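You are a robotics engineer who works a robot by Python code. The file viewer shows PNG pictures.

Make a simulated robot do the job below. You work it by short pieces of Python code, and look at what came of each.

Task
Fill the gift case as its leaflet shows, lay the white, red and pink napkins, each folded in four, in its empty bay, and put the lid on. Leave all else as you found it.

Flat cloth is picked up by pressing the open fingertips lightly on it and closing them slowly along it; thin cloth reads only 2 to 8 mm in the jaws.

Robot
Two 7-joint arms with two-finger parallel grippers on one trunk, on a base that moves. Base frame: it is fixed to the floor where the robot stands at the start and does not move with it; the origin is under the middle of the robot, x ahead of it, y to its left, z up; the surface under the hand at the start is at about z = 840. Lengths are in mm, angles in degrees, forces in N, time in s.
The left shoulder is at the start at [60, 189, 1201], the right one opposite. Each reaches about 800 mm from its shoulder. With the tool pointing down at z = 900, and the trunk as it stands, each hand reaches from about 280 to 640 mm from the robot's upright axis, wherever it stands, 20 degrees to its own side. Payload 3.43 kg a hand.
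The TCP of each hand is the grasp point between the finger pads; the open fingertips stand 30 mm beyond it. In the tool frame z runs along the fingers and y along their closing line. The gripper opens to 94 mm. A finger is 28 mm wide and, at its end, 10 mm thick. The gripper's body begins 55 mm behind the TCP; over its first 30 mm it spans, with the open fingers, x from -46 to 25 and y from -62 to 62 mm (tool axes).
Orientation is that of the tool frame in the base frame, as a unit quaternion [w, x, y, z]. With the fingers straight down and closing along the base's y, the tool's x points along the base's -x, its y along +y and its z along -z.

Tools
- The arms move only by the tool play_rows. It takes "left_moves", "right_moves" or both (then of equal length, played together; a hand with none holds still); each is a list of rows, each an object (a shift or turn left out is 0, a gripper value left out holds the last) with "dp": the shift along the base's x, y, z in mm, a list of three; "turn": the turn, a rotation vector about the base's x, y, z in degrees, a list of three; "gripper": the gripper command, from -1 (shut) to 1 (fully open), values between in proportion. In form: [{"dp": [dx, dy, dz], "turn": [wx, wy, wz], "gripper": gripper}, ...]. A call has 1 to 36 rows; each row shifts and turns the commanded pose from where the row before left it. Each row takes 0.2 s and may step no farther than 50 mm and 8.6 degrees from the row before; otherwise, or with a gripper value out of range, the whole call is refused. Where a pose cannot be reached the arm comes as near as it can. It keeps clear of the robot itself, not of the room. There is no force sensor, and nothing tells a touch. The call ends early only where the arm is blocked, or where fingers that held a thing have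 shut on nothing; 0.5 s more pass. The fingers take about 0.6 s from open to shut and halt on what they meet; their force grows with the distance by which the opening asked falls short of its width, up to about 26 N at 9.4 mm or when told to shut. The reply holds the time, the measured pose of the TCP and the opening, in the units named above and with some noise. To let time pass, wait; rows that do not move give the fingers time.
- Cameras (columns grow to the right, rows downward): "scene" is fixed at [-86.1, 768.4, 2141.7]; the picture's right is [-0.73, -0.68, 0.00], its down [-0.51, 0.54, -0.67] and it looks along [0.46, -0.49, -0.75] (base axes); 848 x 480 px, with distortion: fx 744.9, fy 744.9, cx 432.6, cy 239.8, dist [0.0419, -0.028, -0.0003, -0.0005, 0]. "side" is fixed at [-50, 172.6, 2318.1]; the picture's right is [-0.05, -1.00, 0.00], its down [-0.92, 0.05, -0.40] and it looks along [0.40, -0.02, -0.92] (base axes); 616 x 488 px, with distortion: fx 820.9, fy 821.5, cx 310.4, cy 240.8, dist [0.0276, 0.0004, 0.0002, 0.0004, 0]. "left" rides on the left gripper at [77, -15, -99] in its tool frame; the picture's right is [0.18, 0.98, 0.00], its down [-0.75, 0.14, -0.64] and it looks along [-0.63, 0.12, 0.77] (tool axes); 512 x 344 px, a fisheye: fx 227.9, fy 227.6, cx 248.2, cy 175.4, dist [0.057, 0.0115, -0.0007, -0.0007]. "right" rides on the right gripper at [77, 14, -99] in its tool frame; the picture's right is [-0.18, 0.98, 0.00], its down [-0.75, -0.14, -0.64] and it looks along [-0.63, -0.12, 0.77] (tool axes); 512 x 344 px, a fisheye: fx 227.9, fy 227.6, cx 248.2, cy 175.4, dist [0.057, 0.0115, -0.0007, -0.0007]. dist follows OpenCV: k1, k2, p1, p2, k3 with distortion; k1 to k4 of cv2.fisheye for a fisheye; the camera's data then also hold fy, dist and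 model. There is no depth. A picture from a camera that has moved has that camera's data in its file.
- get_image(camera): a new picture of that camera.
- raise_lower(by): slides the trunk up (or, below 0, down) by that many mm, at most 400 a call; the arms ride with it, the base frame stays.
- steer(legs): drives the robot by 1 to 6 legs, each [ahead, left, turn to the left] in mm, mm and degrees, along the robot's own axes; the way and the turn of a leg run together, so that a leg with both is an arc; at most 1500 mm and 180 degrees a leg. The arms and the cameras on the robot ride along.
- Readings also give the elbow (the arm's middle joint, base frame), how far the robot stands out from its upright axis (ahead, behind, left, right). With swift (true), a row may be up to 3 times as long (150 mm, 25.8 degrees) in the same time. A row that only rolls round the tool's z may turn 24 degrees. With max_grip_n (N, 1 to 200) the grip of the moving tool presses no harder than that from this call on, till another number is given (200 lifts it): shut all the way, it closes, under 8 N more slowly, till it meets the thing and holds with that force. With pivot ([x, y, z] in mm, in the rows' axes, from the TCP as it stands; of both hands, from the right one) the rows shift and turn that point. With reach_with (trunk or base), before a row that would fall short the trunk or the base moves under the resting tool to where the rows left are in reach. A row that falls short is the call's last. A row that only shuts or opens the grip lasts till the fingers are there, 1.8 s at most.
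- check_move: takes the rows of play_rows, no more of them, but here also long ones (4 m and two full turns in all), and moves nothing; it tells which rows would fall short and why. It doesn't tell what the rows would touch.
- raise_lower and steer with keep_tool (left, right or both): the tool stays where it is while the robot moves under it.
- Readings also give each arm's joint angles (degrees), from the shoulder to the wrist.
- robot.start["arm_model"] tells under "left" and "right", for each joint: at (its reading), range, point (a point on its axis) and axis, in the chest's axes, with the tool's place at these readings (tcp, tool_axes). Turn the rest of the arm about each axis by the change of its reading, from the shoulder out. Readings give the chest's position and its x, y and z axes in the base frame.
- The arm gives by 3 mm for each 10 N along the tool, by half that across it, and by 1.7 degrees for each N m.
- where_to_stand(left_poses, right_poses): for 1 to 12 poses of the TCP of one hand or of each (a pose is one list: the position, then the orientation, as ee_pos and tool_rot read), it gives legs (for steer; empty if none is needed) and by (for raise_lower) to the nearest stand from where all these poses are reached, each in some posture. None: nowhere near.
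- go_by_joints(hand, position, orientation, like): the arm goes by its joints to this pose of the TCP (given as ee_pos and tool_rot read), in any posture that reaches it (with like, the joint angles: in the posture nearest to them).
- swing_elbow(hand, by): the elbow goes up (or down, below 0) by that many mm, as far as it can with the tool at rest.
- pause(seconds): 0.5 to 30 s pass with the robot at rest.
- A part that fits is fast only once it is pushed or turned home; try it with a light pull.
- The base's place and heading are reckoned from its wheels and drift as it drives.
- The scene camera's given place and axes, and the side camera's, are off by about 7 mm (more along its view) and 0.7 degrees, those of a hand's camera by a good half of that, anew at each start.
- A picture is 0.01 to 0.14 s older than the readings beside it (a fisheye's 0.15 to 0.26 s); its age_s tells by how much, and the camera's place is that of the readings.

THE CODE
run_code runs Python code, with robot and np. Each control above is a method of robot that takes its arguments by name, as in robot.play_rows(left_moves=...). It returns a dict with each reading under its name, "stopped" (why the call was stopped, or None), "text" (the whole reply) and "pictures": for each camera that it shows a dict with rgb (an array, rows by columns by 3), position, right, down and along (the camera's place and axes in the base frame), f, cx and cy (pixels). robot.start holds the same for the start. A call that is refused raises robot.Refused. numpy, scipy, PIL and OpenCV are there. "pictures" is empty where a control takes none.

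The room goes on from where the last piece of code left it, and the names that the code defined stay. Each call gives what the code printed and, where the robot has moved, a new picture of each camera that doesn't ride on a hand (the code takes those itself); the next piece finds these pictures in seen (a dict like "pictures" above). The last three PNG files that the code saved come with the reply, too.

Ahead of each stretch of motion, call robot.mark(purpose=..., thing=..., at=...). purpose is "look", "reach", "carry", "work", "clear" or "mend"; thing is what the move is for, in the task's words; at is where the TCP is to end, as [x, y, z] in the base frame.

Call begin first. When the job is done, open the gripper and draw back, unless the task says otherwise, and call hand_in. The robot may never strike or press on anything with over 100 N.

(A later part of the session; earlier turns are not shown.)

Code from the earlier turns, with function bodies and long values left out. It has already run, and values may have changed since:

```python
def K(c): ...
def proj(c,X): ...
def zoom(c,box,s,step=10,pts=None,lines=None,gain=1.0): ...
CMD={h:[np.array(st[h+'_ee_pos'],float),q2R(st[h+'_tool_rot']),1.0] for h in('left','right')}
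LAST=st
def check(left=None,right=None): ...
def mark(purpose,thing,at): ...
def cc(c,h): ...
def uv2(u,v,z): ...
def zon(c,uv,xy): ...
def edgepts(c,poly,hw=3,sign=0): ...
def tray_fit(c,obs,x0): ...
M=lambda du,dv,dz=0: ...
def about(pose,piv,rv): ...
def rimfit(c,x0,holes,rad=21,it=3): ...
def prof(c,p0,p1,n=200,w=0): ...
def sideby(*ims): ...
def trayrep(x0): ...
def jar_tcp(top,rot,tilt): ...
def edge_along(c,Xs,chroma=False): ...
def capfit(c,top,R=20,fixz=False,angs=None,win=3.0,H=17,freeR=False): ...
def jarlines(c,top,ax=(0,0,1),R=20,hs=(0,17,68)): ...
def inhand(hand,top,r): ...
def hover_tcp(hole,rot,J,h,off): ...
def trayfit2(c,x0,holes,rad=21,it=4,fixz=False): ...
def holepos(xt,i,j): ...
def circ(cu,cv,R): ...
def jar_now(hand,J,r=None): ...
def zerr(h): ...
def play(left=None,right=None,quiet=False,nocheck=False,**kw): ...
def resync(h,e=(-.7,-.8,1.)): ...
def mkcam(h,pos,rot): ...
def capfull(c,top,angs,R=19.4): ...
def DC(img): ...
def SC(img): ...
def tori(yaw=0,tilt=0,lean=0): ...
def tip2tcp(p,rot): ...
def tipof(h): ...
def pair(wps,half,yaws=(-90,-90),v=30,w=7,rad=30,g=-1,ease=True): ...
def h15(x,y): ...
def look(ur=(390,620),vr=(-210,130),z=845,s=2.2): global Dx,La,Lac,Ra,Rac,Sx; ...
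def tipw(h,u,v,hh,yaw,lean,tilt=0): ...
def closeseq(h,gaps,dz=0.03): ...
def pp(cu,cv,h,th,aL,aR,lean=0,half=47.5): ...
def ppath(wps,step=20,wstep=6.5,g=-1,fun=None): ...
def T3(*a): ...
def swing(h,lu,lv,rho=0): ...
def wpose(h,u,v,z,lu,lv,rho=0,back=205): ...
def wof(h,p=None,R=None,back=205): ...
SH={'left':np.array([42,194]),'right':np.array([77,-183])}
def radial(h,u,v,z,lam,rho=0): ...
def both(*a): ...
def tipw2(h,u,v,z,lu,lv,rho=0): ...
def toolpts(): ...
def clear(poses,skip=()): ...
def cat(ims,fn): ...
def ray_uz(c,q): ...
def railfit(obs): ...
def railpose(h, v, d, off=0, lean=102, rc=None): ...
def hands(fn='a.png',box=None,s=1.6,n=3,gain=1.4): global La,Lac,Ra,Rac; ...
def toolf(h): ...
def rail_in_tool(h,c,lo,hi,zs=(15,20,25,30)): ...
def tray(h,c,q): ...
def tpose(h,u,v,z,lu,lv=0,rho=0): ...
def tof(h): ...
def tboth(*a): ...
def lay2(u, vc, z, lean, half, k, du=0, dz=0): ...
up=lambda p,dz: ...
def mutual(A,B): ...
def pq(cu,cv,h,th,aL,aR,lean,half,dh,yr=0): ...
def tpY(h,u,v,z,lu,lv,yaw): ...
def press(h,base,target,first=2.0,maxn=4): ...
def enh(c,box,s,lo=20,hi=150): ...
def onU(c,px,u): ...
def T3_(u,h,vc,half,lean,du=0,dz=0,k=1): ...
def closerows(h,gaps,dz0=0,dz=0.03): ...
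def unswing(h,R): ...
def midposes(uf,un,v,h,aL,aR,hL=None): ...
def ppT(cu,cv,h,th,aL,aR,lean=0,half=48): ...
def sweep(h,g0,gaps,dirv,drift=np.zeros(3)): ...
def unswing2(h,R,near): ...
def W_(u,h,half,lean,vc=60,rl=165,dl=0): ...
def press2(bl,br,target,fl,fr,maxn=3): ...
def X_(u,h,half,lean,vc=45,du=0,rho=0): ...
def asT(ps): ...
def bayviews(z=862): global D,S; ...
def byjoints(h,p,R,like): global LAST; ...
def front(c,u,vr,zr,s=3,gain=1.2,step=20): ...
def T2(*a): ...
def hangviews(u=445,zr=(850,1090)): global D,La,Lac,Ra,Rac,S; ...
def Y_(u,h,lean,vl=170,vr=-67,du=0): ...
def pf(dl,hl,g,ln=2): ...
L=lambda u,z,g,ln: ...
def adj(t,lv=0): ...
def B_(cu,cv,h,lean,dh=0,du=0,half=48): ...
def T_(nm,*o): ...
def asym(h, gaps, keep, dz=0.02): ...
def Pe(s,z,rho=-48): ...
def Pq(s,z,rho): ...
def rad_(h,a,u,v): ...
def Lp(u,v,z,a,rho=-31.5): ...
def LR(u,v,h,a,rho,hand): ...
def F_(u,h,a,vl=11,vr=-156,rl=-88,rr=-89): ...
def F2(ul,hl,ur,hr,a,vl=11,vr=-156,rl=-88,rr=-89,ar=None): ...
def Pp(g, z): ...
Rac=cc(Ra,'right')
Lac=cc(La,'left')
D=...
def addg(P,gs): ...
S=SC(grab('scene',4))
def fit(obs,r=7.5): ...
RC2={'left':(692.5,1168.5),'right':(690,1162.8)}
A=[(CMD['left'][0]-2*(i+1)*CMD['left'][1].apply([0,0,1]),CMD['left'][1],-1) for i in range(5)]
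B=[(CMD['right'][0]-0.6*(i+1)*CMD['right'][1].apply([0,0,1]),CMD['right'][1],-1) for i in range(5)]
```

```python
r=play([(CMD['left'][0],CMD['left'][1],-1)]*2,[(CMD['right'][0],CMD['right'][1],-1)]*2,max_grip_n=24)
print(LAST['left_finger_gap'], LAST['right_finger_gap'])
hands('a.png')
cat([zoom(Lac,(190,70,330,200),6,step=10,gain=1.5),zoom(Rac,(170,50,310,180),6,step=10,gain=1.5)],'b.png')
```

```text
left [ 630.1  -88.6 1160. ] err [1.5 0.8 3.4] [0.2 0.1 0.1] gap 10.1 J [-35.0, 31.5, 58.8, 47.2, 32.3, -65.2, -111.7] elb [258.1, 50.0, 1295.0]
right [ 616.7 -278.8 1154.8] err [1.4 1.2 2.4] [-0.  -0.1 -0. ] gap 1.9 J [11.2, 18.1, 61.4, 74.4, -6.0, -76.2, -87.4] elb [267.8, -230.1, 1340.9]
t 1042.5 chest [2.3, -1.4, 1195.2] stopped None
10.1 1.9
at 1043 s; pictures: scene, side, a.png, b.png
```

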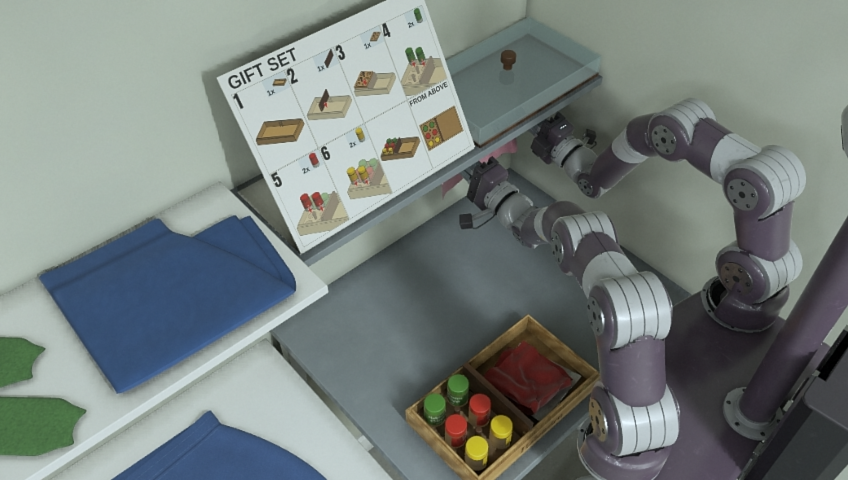

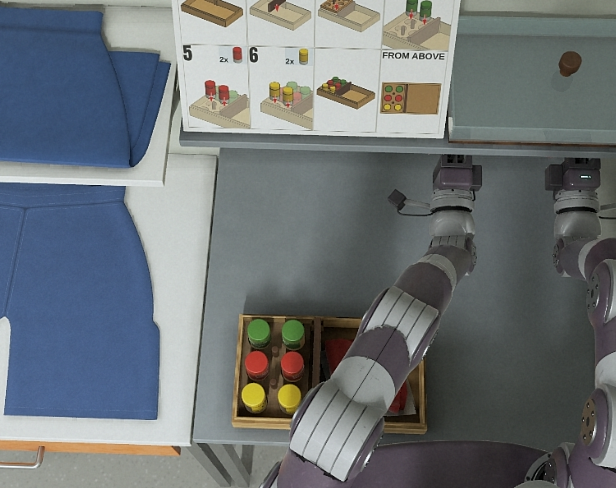

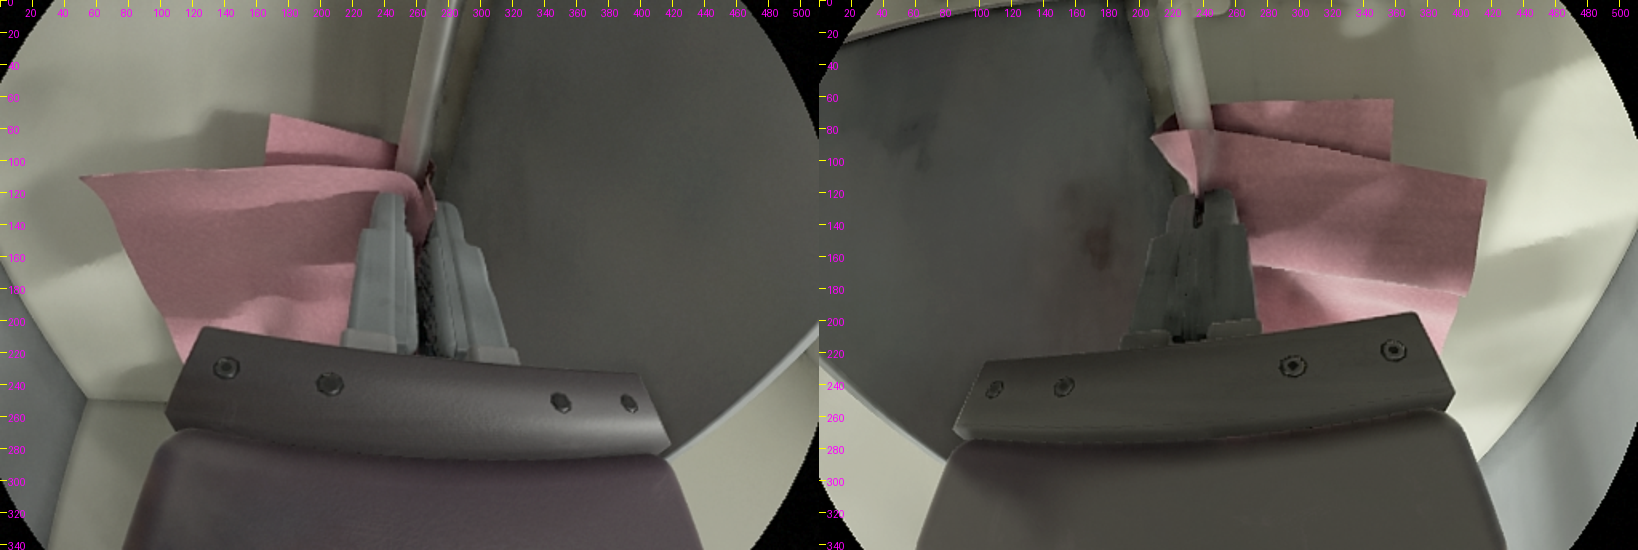

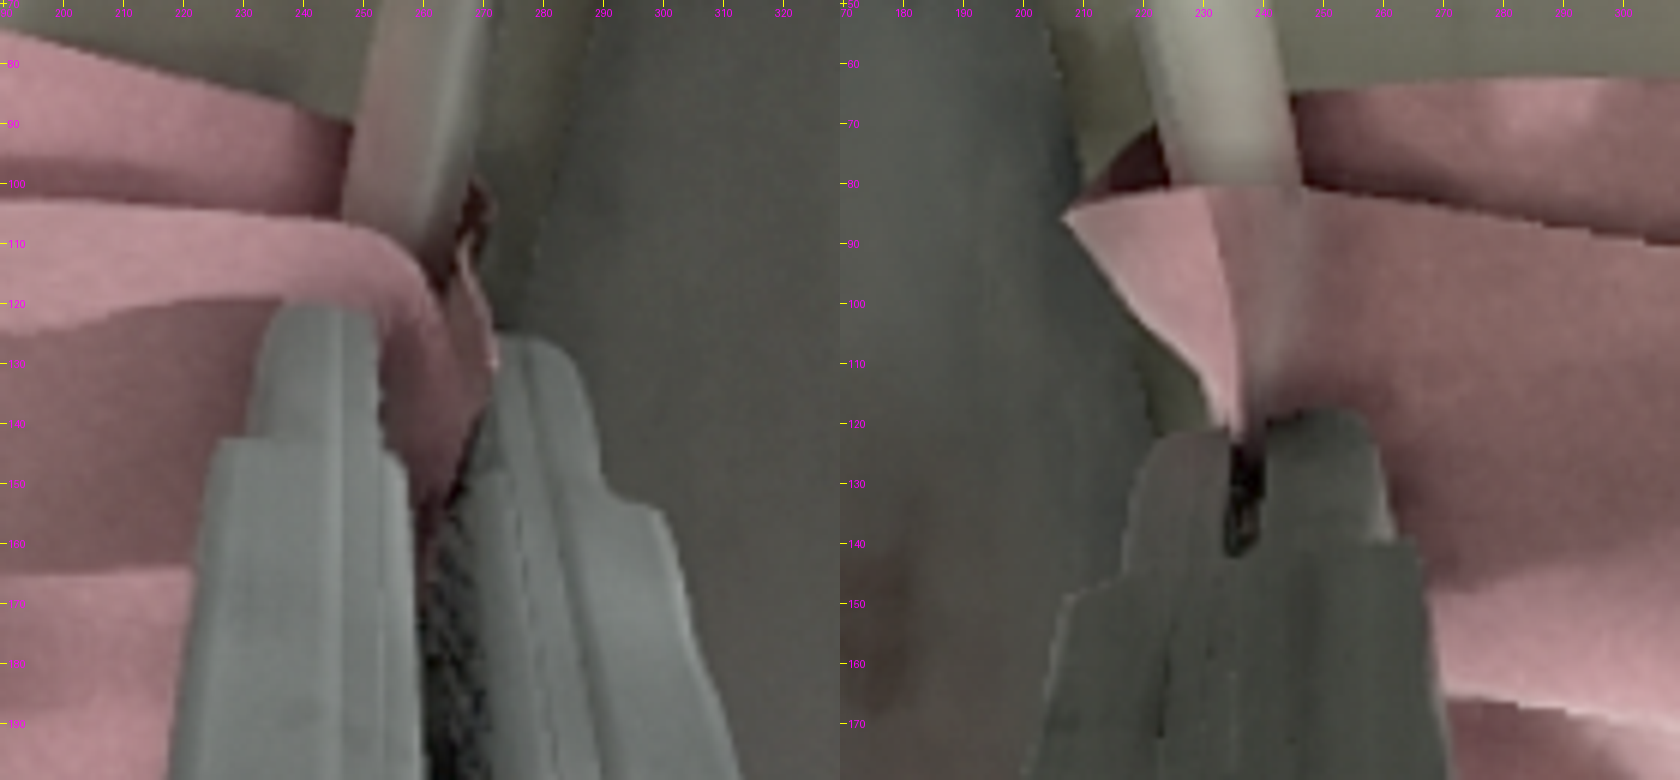

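```python
cur=np.r_[tof('left'),tof('right')]; print(cur.round(1))
def Z_(u,z,half,lean,vc,du=0): return X_(u,z-840,half,lean,vc,du)
wps=[cur,Z_(610,1147,95.5,96,-126.5,0),Z_(545,1118,95.5,82,-124),Z_(505,1080,95.5,62,-100),Z_(470,1035,95.5,36,-40),Z_(450,1005,95.5,15,15),Z_(445,1000,95.5,7,35)]
A,B=ppath(wps,step=18,wstep=5,fun=tboth)
print(len(A)); print(check(A,B)); print(min(mutual(A,B))); print(clear(A)); print(clear(B))
print([np.round(wof('left',a[0],a[1])[:3]) for a in A[::5]])
print([np.round(wof('right',a[0],a[1])[:3]) for a in B[::5]])
```

```text
[ 663.5  -31.  1162.9  102.    -0.    -0.   667.9 -222.  1158.6  102.    -0.    -0. ]
26
left hand would fall short: row 22, 23, 24, 25, 26 (row 22: joint 7 at its end (1 is at the shoulder); short by 13.0 mm and 4.0 degrees; another posture of the arm reaches the last pose; with reach_with the robot looks for a place from which the rows are in reach)
right hand would fall short: row 22, 23, 24, 25, 26 (row 22: the arm can't take that pose from this posture; short by 3.0 mm and 1.0 degrees; the last pose is in reach with the trunk moved by -150.0 mm; with reach_with the robot looks for a place from which the rows are in reach)
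95
{'shelf': (22, 0), 'leaflet': (37, 0), 'wshelf': (197, 25), 'wall': (262, 0), 'case': (109, 24), 'jars': (97, 25), 'table': (161, 25)}
{'shelf': (27, 1), 'leaflet': (96, 25), 'wshelf': (416, 25), 'wall': (24, 2), 'case': (111, 25), 'jars': (241, 25), 'table': (157, 25)}
[array([ 429.,  -31., 1115.]), array([ 349.,  -31., 1135.]), array([ 298.,  -19., 1176.]), array([ 309.,   23., 1215.]), array([ 356.,   81., 1234.]), array([ 416.,  130., 1237.])]
[array([ 432., -222., 1110.]), array([ 349., -222., 1131.]), array([ 298., -210., 1172.]), array([ 309., -168., 1211.]), array([ 356., -110., 1230.]), array([ 416.,  -60., 1233.])]
at 1043 s; pictures: scene, side
```

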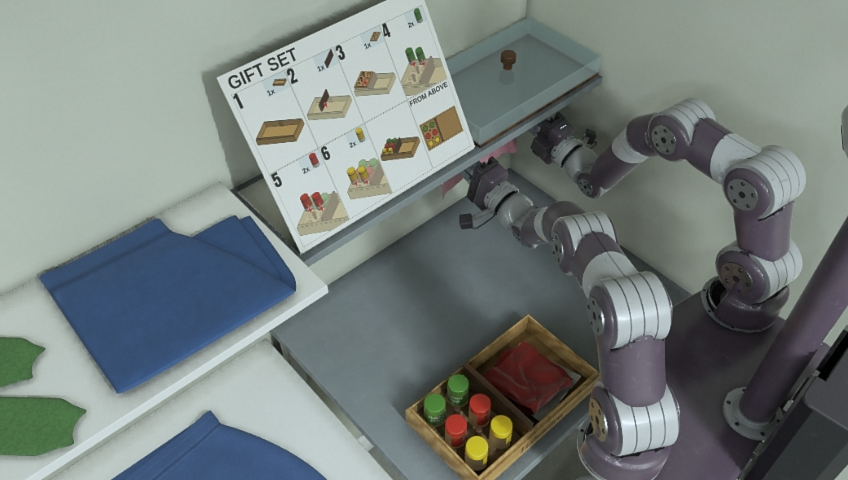

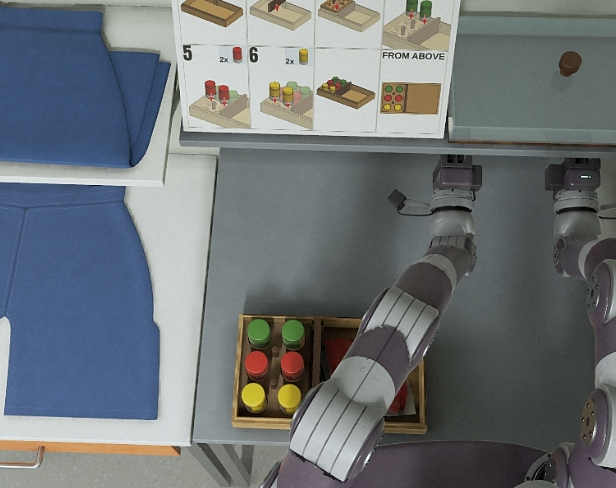

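```python
print(SH)
def ZR(u,z,half,lean,vc,k=1.0,du=0):
    out=[]
    for h,s,dz in (('left',1,3.5),('right',-1,-0.5)):
        uu=u-s*du; vv=vc+s*half
        d=np.array([uu,vv])-SH[h]; a=np.arctan2(d[1],d[0])*k
        out+= [uu,vv,z+dz,lean*np.cos(a),lean*np.sin(a),0]
    return tuple(out)
for k in (1.0,0.8,1.2):
  for vm in (-20,10):
    wps=[cur,Z_(610,1147,95.5,96,-126.5,0),Z_(548,1118,95.5,83,-122),ZR(520,1090,95.5,67,-70,0.4*k),ZR(485,1045,95.5,44,vm,k),ZR(462,1015,95.5,24,vm+15,k),Z_(445,1000,95.5,7,35)]
    A,B=ppath(wps,step=18,wstep=5,fun=tboth)
    print(k,vm,len(A),check(A,B),min(mutual(A,B)))
```

```text
{'left': array([ 42, 194]), 'right': array([  77, -183])}
1.0 -20 27 every row is in reach 95
1.0 10 28 every row is in reach 95
0.8 -20 27 left hand would fall short: row 23, 24, 25, 26, 27 (row 23: the arm can't take that pose from this posture; short by 6.0 mm and 4.0 degrees; another posture of the arm reaches the last pose; with reach_with the robot looks for a place from which the rows are in reach)
right hand would fall short: row 24, 25, 26, 27 (row 24: the arm can't take that pose from this posture; short by 9.0 mm and 4.0 degrees; the last pose is in reach with the trunk moved by -150.0 mm; with reach_with the robot looks for a place from which the rows are in reach) 95
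0.8 10 27 left hand would fall short: row 23, 24, 25, 26 (row 23: the arm can't take that pose from this posture; short by 4.0 mm and 4.0 degrees; another posture of the arm reaches the last pose; with reach_with the robot looks for a place from which the rows are in reach)
right hand would fall short: row 24, 25, 26 (row 24: the arm can't take that pose from this posture; short by 5.0 mm and 4.0 degrees; the last pose is in reach with the trunk moved by -150.0 mm; with reach_with the robot looks for a place from which the rows are in reach) 95
1.2 -20 28 left hand would fall short: row 26, 27 (row 26: joint 5 at its end (1 is at the shoulder); short by 8.0 mm and 4.0 degrees; another posture of the arm reaches the last pose; with reach_with the robot looks for a place from which the rows are in reach)
right hand would fall short: row 24, 25, 26, 27, 28 (row 24: the arm can't take that pose from this posture; short by 3.0 mm and 2.0 degrees; the last pose is in reach with the trunk moved by -150.0 mm; with reach_with the robot looks for a place from which the rows are in reach) 95
1.2 10 28 left hand would fall short: row 24, 25, 26, 27 (row 24: the arm can't take that pose from this posture; short by 5.0 mm and 4.0 degrees; another posture of the arm reaches the last pose; with reach_with the robot looks for a place from which the rows are in reach)
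right hand would fall short: row 24, 25, 26, 27 (row 24: the arm can't take that pose from this posture; short by 4.0 mm and 3.0 degrees; the last pose is in reach with the trunk moved by -150.0 mm; with reach_with the robot looks for a place from which the rows are in reach) 95
at 1043 s; pictures: scene, side
```

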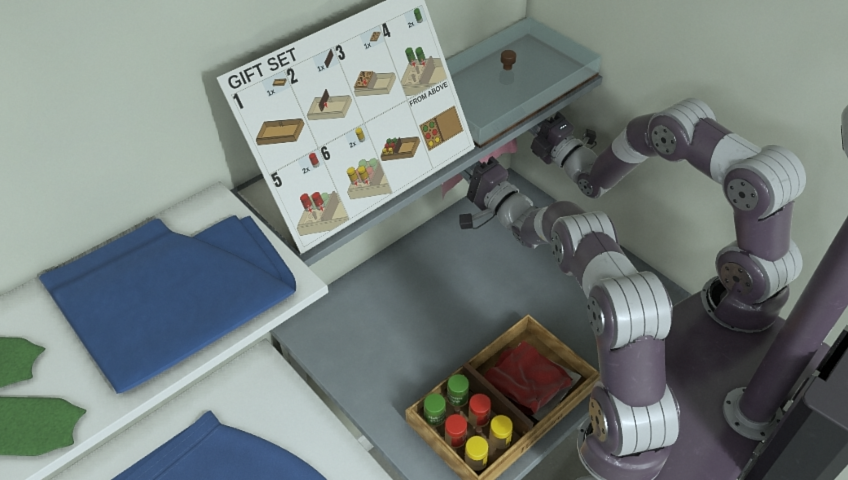

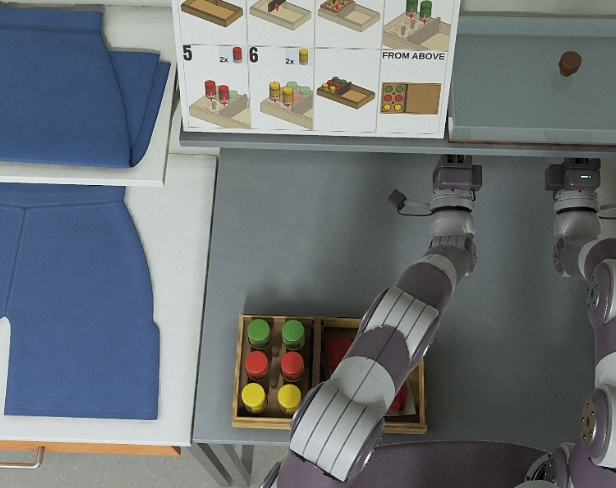

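```python
wps=[cur,Z_(610,1147,95.5,96,-126.5,0),Z_(548,1118,95.5,83,-122),ZR(520,1090,95.5,67,-70,0.4),ZR(490,1052,95.5,47,0,1.0)]
A,B=ppath(wps,step=15,wstep=4.5,fun=tboth)
print(len(A),check(A,B),min(mutual(A,B))); print(clear(A)); print(clear(B))
mark('carry','pink napkin',A[-1][0])
r=play(A,B,max_grip_n=24)
print(LAST['left_finger_gap'], LAST['right_finger_gap'])
hands('a.png')
```

```text
22 every row is in reach 95
{'shelf': (22, 0), 'leaflet': (37, 0), 'wshelf': (209, 21), 'wall': (262, 0), 'case': (160, 21), 'jars': (157, 21), 'table': (198, 21)}
{'shelf': (26, 0), 'leaflet': (130, 21), 'wshelf': (475, 21), 'wall': (24, 3), 'case': (174, 21), 'jars': (284, 21), 'table': (194, 21)}
left [ 477.5   56.3 1079.5] err [ 1.7 -0.2  3.5] [-0.1 -0.   0.1] gap 10.2 J [-17.5, -18.6, 71.2, 90.4, -1.0, -10.2, -76.7] elb [152.0, 160.1, 1415.0]
right [ 459.  -142.1 1073.3] err [1.7 0.8 1.3] [ 0.  -0.  -0.1] gap 1.9 J [-6.8, -8.3, 50.6, 113.9, 0.3, -23.2, -78.2] elb [169.0, -176.0, 1446.9]
t 1048.0 chest [1.1, -0.1, 1195.6] stopped None
10.2 1.9
at 1048 s; pictures: scene, side, a.png
```

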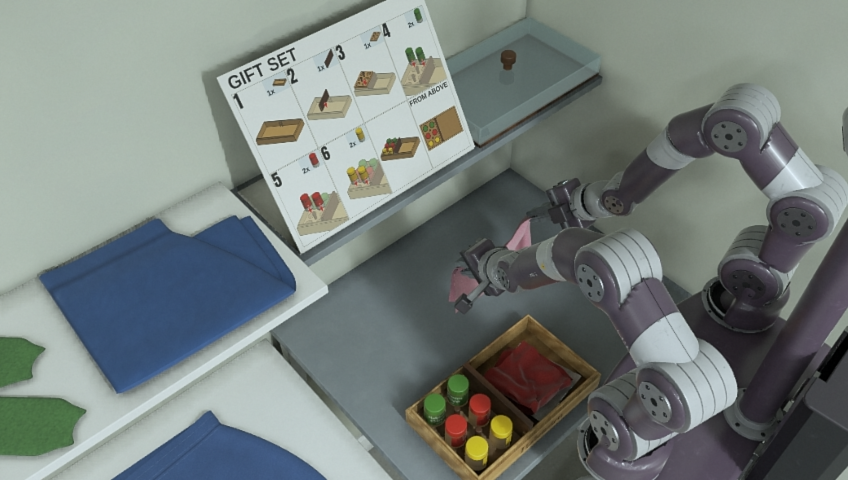

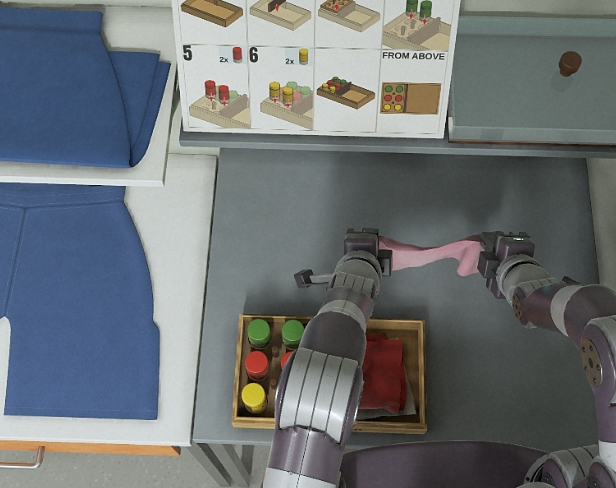

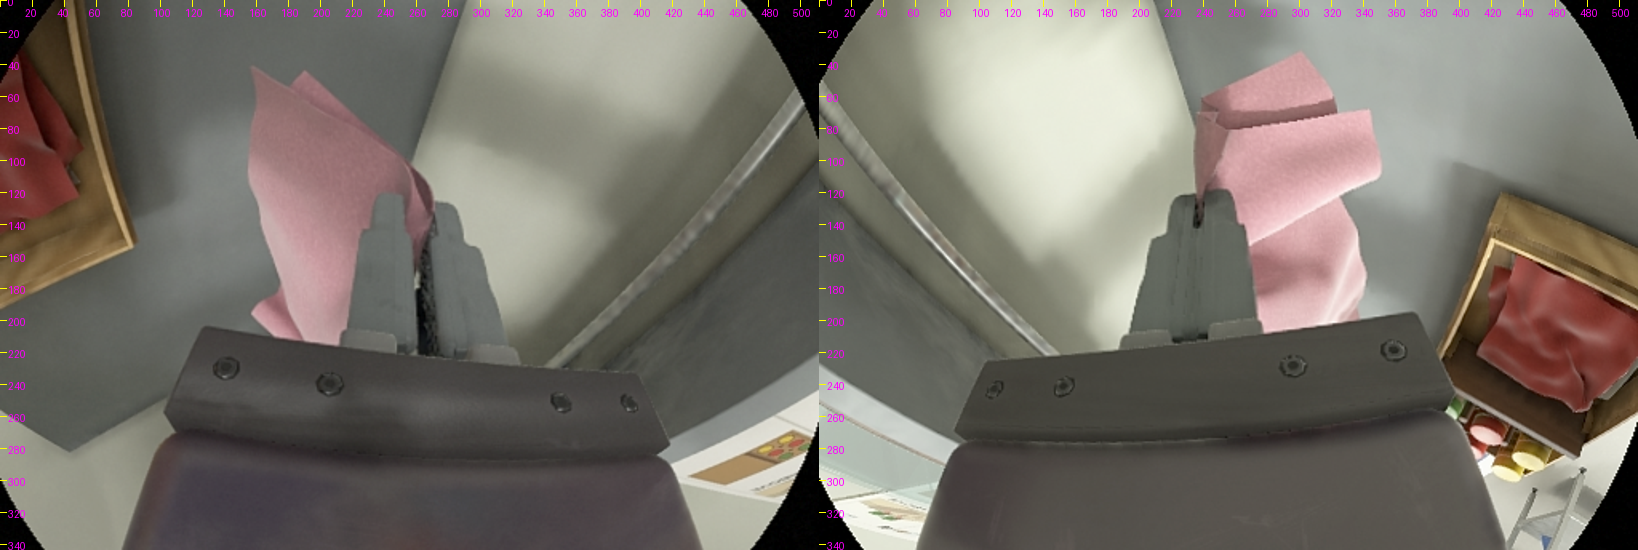

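```python
cur=np.r_[tof('left'),tof('right')]
wps=[cur,ZR(470,1028,95.5,30,22),ZR(456,1012,95.5,16,33),ZR(449,1004,95.5,9,35,0.8),Z_(447,1002,95.5,7,35)]
A,B=ppath(wps,step=15,wstep=4.5,fun=tboth)
print(len(A),check(A,B),min(mutual(A,B))); print(clear(A)); print(clear(B))
mark('carry','pink napkin',A[-1][0])
r=play(A,B,max_grip_n=24)
print(LAST['left_finger_gap'], LAST['right_finger_gap'])
hands('a.png')
```

```text
12 every row is in reach 95
{'shelf': (80, 11), 'leaflet': (82, 11), 'wshelf': (190, 7), 'wall': (402, 0), 'case': (111, 11), 'jars': (99, 11), 'table': (163, 11)}
{'shelf': (80, 11), 'leaflet': (94, 11), 'wshelf': (415, 11), 'wall': (129, 0), 'case': (113, 11), 'jars': (242, 11), 'table': (159, 11)}
left [ 454.8   88.9 1038.1] err [ 1.3 -0.1  2.8] [ 0.2 -0.1  0.2] gap 9.9 J [-15.0, 8.1, 47.1, 82.4, -2.4, 35.4, -78.2] elb [226.9, 144.0, 1419.0]
right [ 437.3 -101.  1033. ] err [1.4 0.2 1.7] [-0.  -0.1 -0.1] gap 1.9 J [-14.5, 10.4, 39.0, 93.9, -5.0, 30.0, -66.0] elb [225.9, -145.9, 1433.0]
t 1050.9 chest [1.8, 0.2, 1199.5] stopped None
9.9 1.9
at 1051 s; pictures: scene, side, a.png
```

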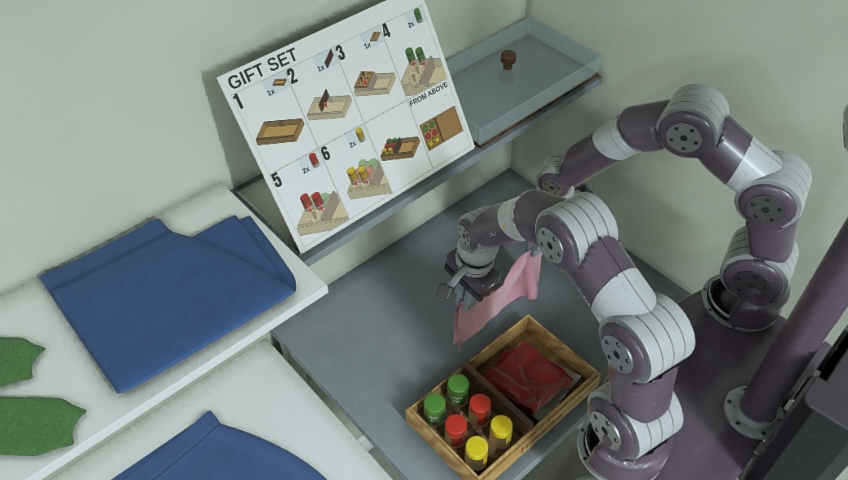

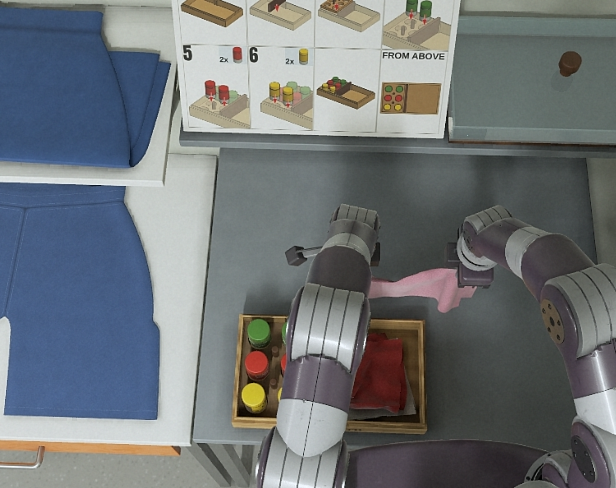

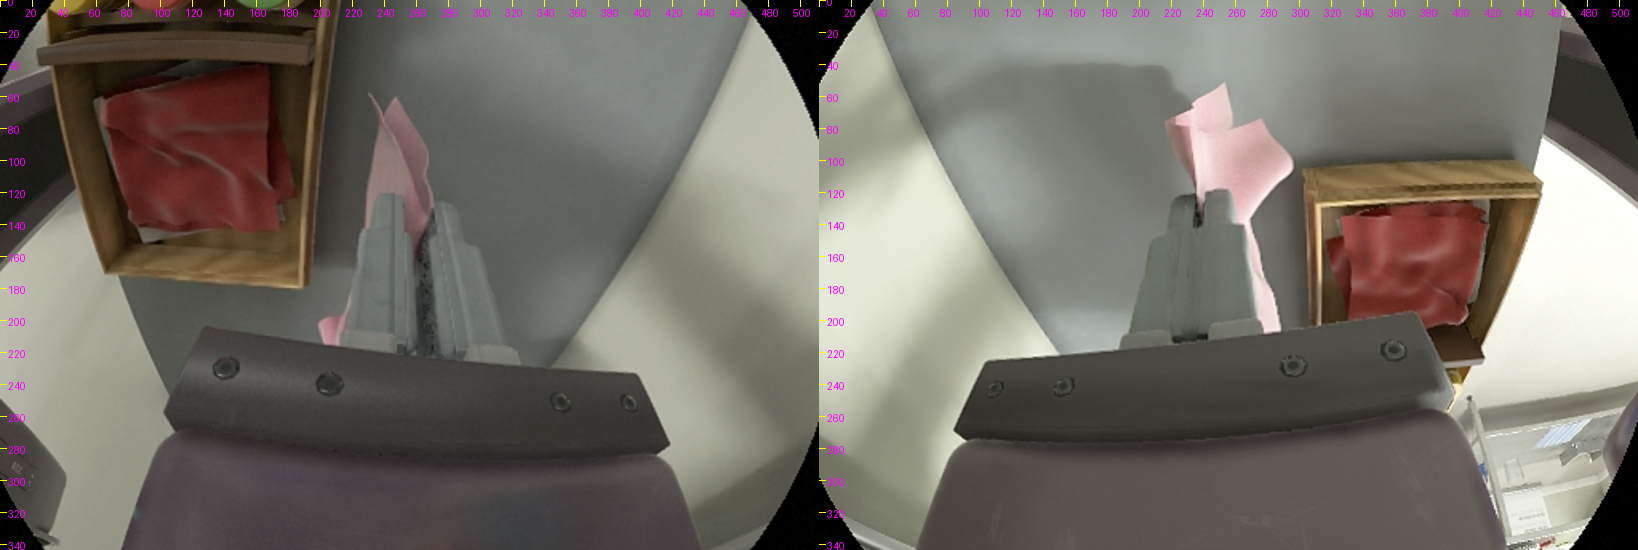

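```python
hangviews(447,(850,1040))
cat([zoom(S,(430,230,570,370),6,step=10,gain=1.2),zoom(D,(360,230,500,340),6,step=10,gain=1.2)],'c.png')
```

```text
at 1052 s; pictures: a.png, b.png, c.png
```

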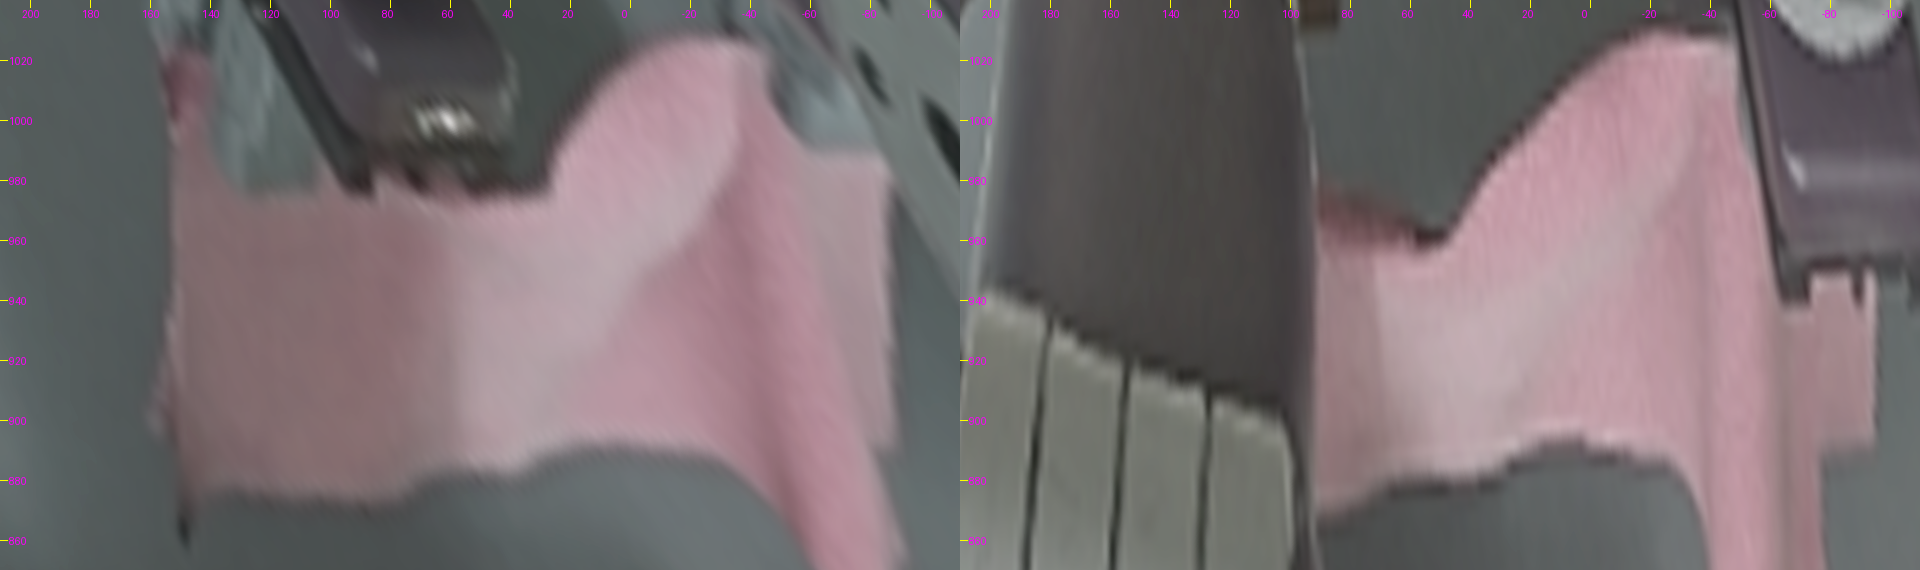

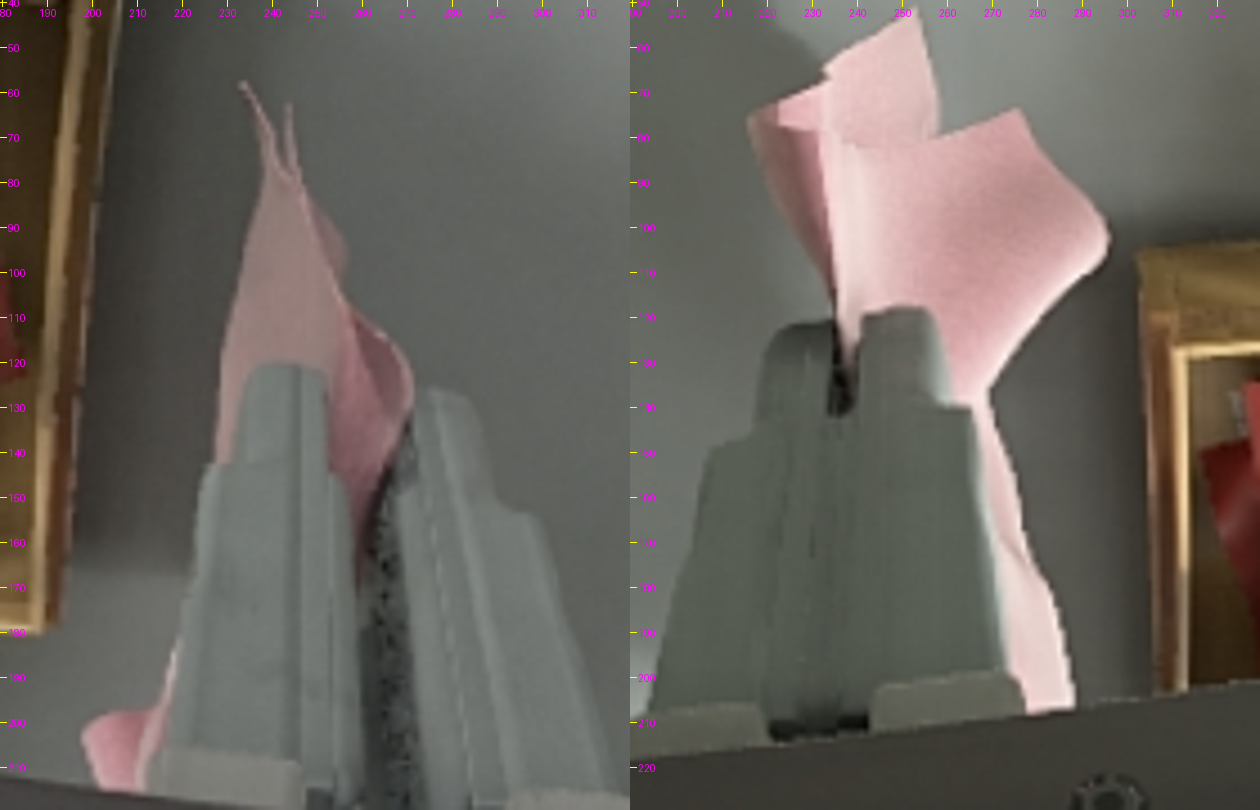

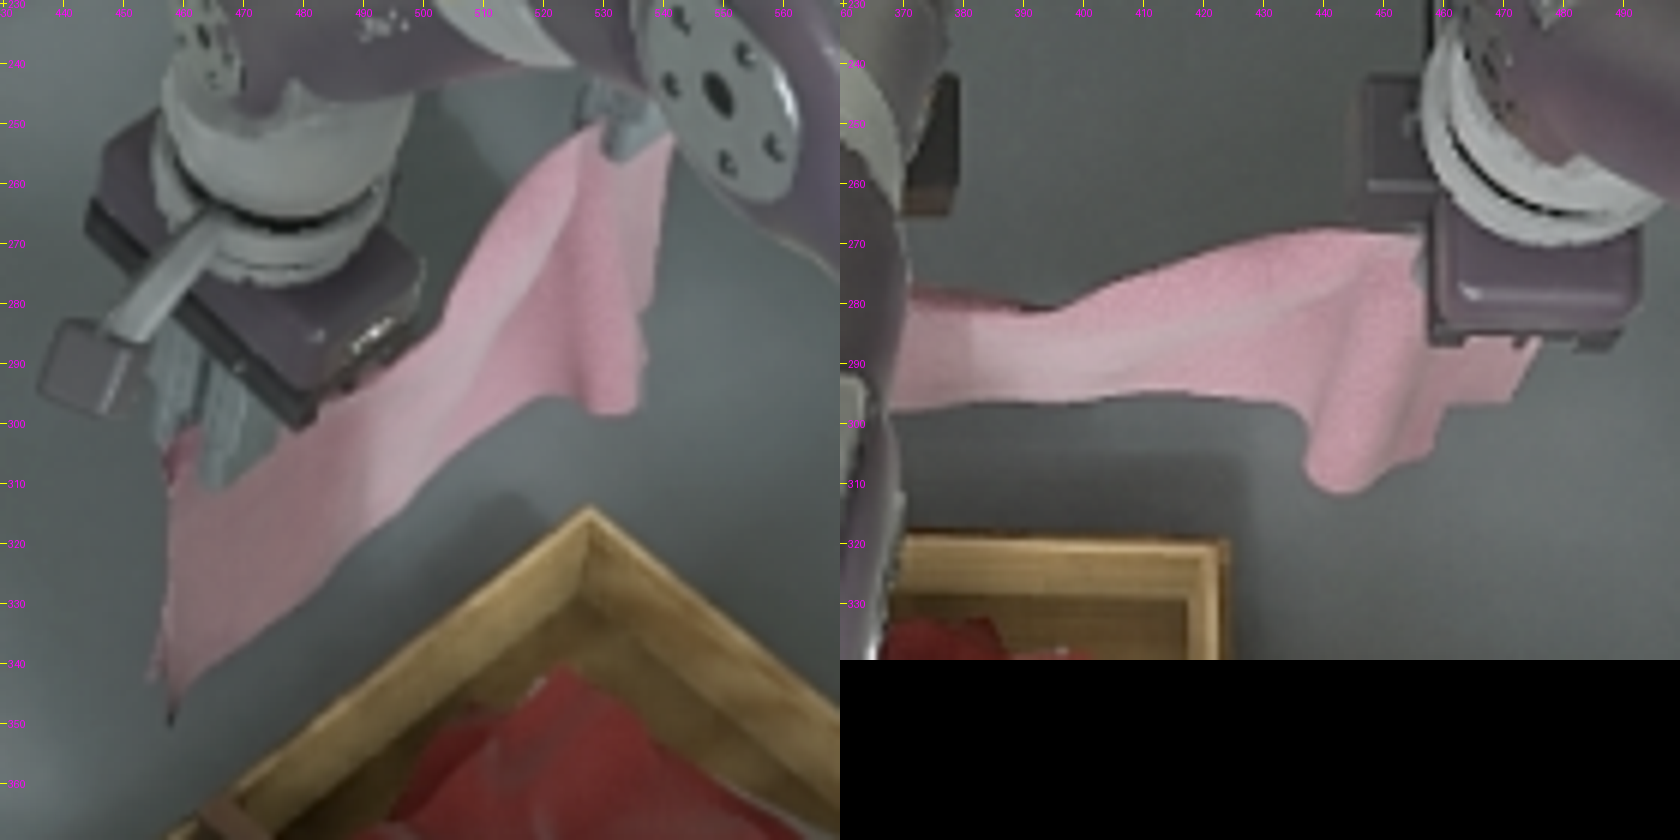

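```python
T_('LF',(S,(458,350)),(Lac,(233.5,58)))
T_('LB',(S,(454.5,343)),(Lac,(243.5,62)))
T_('RF',(S,(537,289)),(Rac,(276,74)),(D,(458,305.5)))
T_('RB',(S,(538,280)),(Rac,(253,51)),(D,(471,296)))
T_('flute',(S,(531,298)),(Rac,(296,103)),(D,(443,311)))
T_('R top end',(S,(541.5,252)),(Rac,(230,78)))
T_('R top end2',(S,(541.5,252)),(Rac,(216,76)))
T_('sag',(S,(502,286)),(D,(395,281)))
T_('hump',(S,(520,256)),(D,(437,268)))
T_('top by R',(S,(530,250)),(D,(456,269)))
print(tof('left'),tof('right'))
```

```text
LF [439.4 155.7 876.7] [0.4 0.4]
LB [448.9 156.3 891.9] [0.7 0.7]
RF [430.  -68.7 892.9] [1.6 0.8 2.1]
RB [450.6 -94.4 884.2] [1.2 1.1 2.1]
flute [415.1 -37.7 902.7] [5.  2.8 4.1]
R top end [454.9 -93.4 974.3] [1.8 1.8]
R top end2 [461.4 -96.6 970.4] [5.9 5.9]
sag [ 428.4   52.8 1008. ] [0.7 0.7]
hump [ 446.7  -15.6 1027.8] [0.2 0.2]
top by R [ 449.7  -48.8 1018. ] [0.3 0.3]
[ 447.   130.5 1005.5    7.    -0.     0. ] [ 447.   -60.5 1001.5    7.     0.     0. ]
at 1052 s; pictures: none, as the robot has not moved
```

```python
cur=np.r_[tof('left'),tof('right')]
t=cur.copy(); t[1]+=3; t[7]-=6; t[10]=-16
A,B=ppath([cur,t],step=4,wstep=4,fun=tboth)
print(len(A),check(A,B),min(mutual(A,B)))
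mark('work','pink napkin',B[-1][0])
r=play(A,B,max_grip_n=24)
hangviews(447,(850,1040))
cat([zoom(S,(430,230,570,370),6,step=10,gain=1.2),zoom(D,(360,230,500,340),6,step=10,gain=1.2)],'c.png')
```

```text
6 every row is in reach 31
left [ 455.8   91.9 1038.7] err [ 2.  -0.1  3.4] [ 0.1 -0.2  0.3] gap 9.9 J [-14.5, 8.0, 47.1, 82.5, -2.3, 35.3, -78.7] elb [226.9, 146.0, 1419.1]
right [ 437.8  -98.2 1030.9] err [1.7 0.8 0.8] [ 0.1 -0.2  0.2] gap 1.9 J [-22.6, 15.4, 38.5, 87.8, -26.3, 42.4, -42.0] elb [236.0, -115.1, 1418.9]
t 1053.8 chest [1.8, 0.2, 1199.5] stopped None
at 1054 s; pictures: scene, side, a.png, b.png, c.png
```

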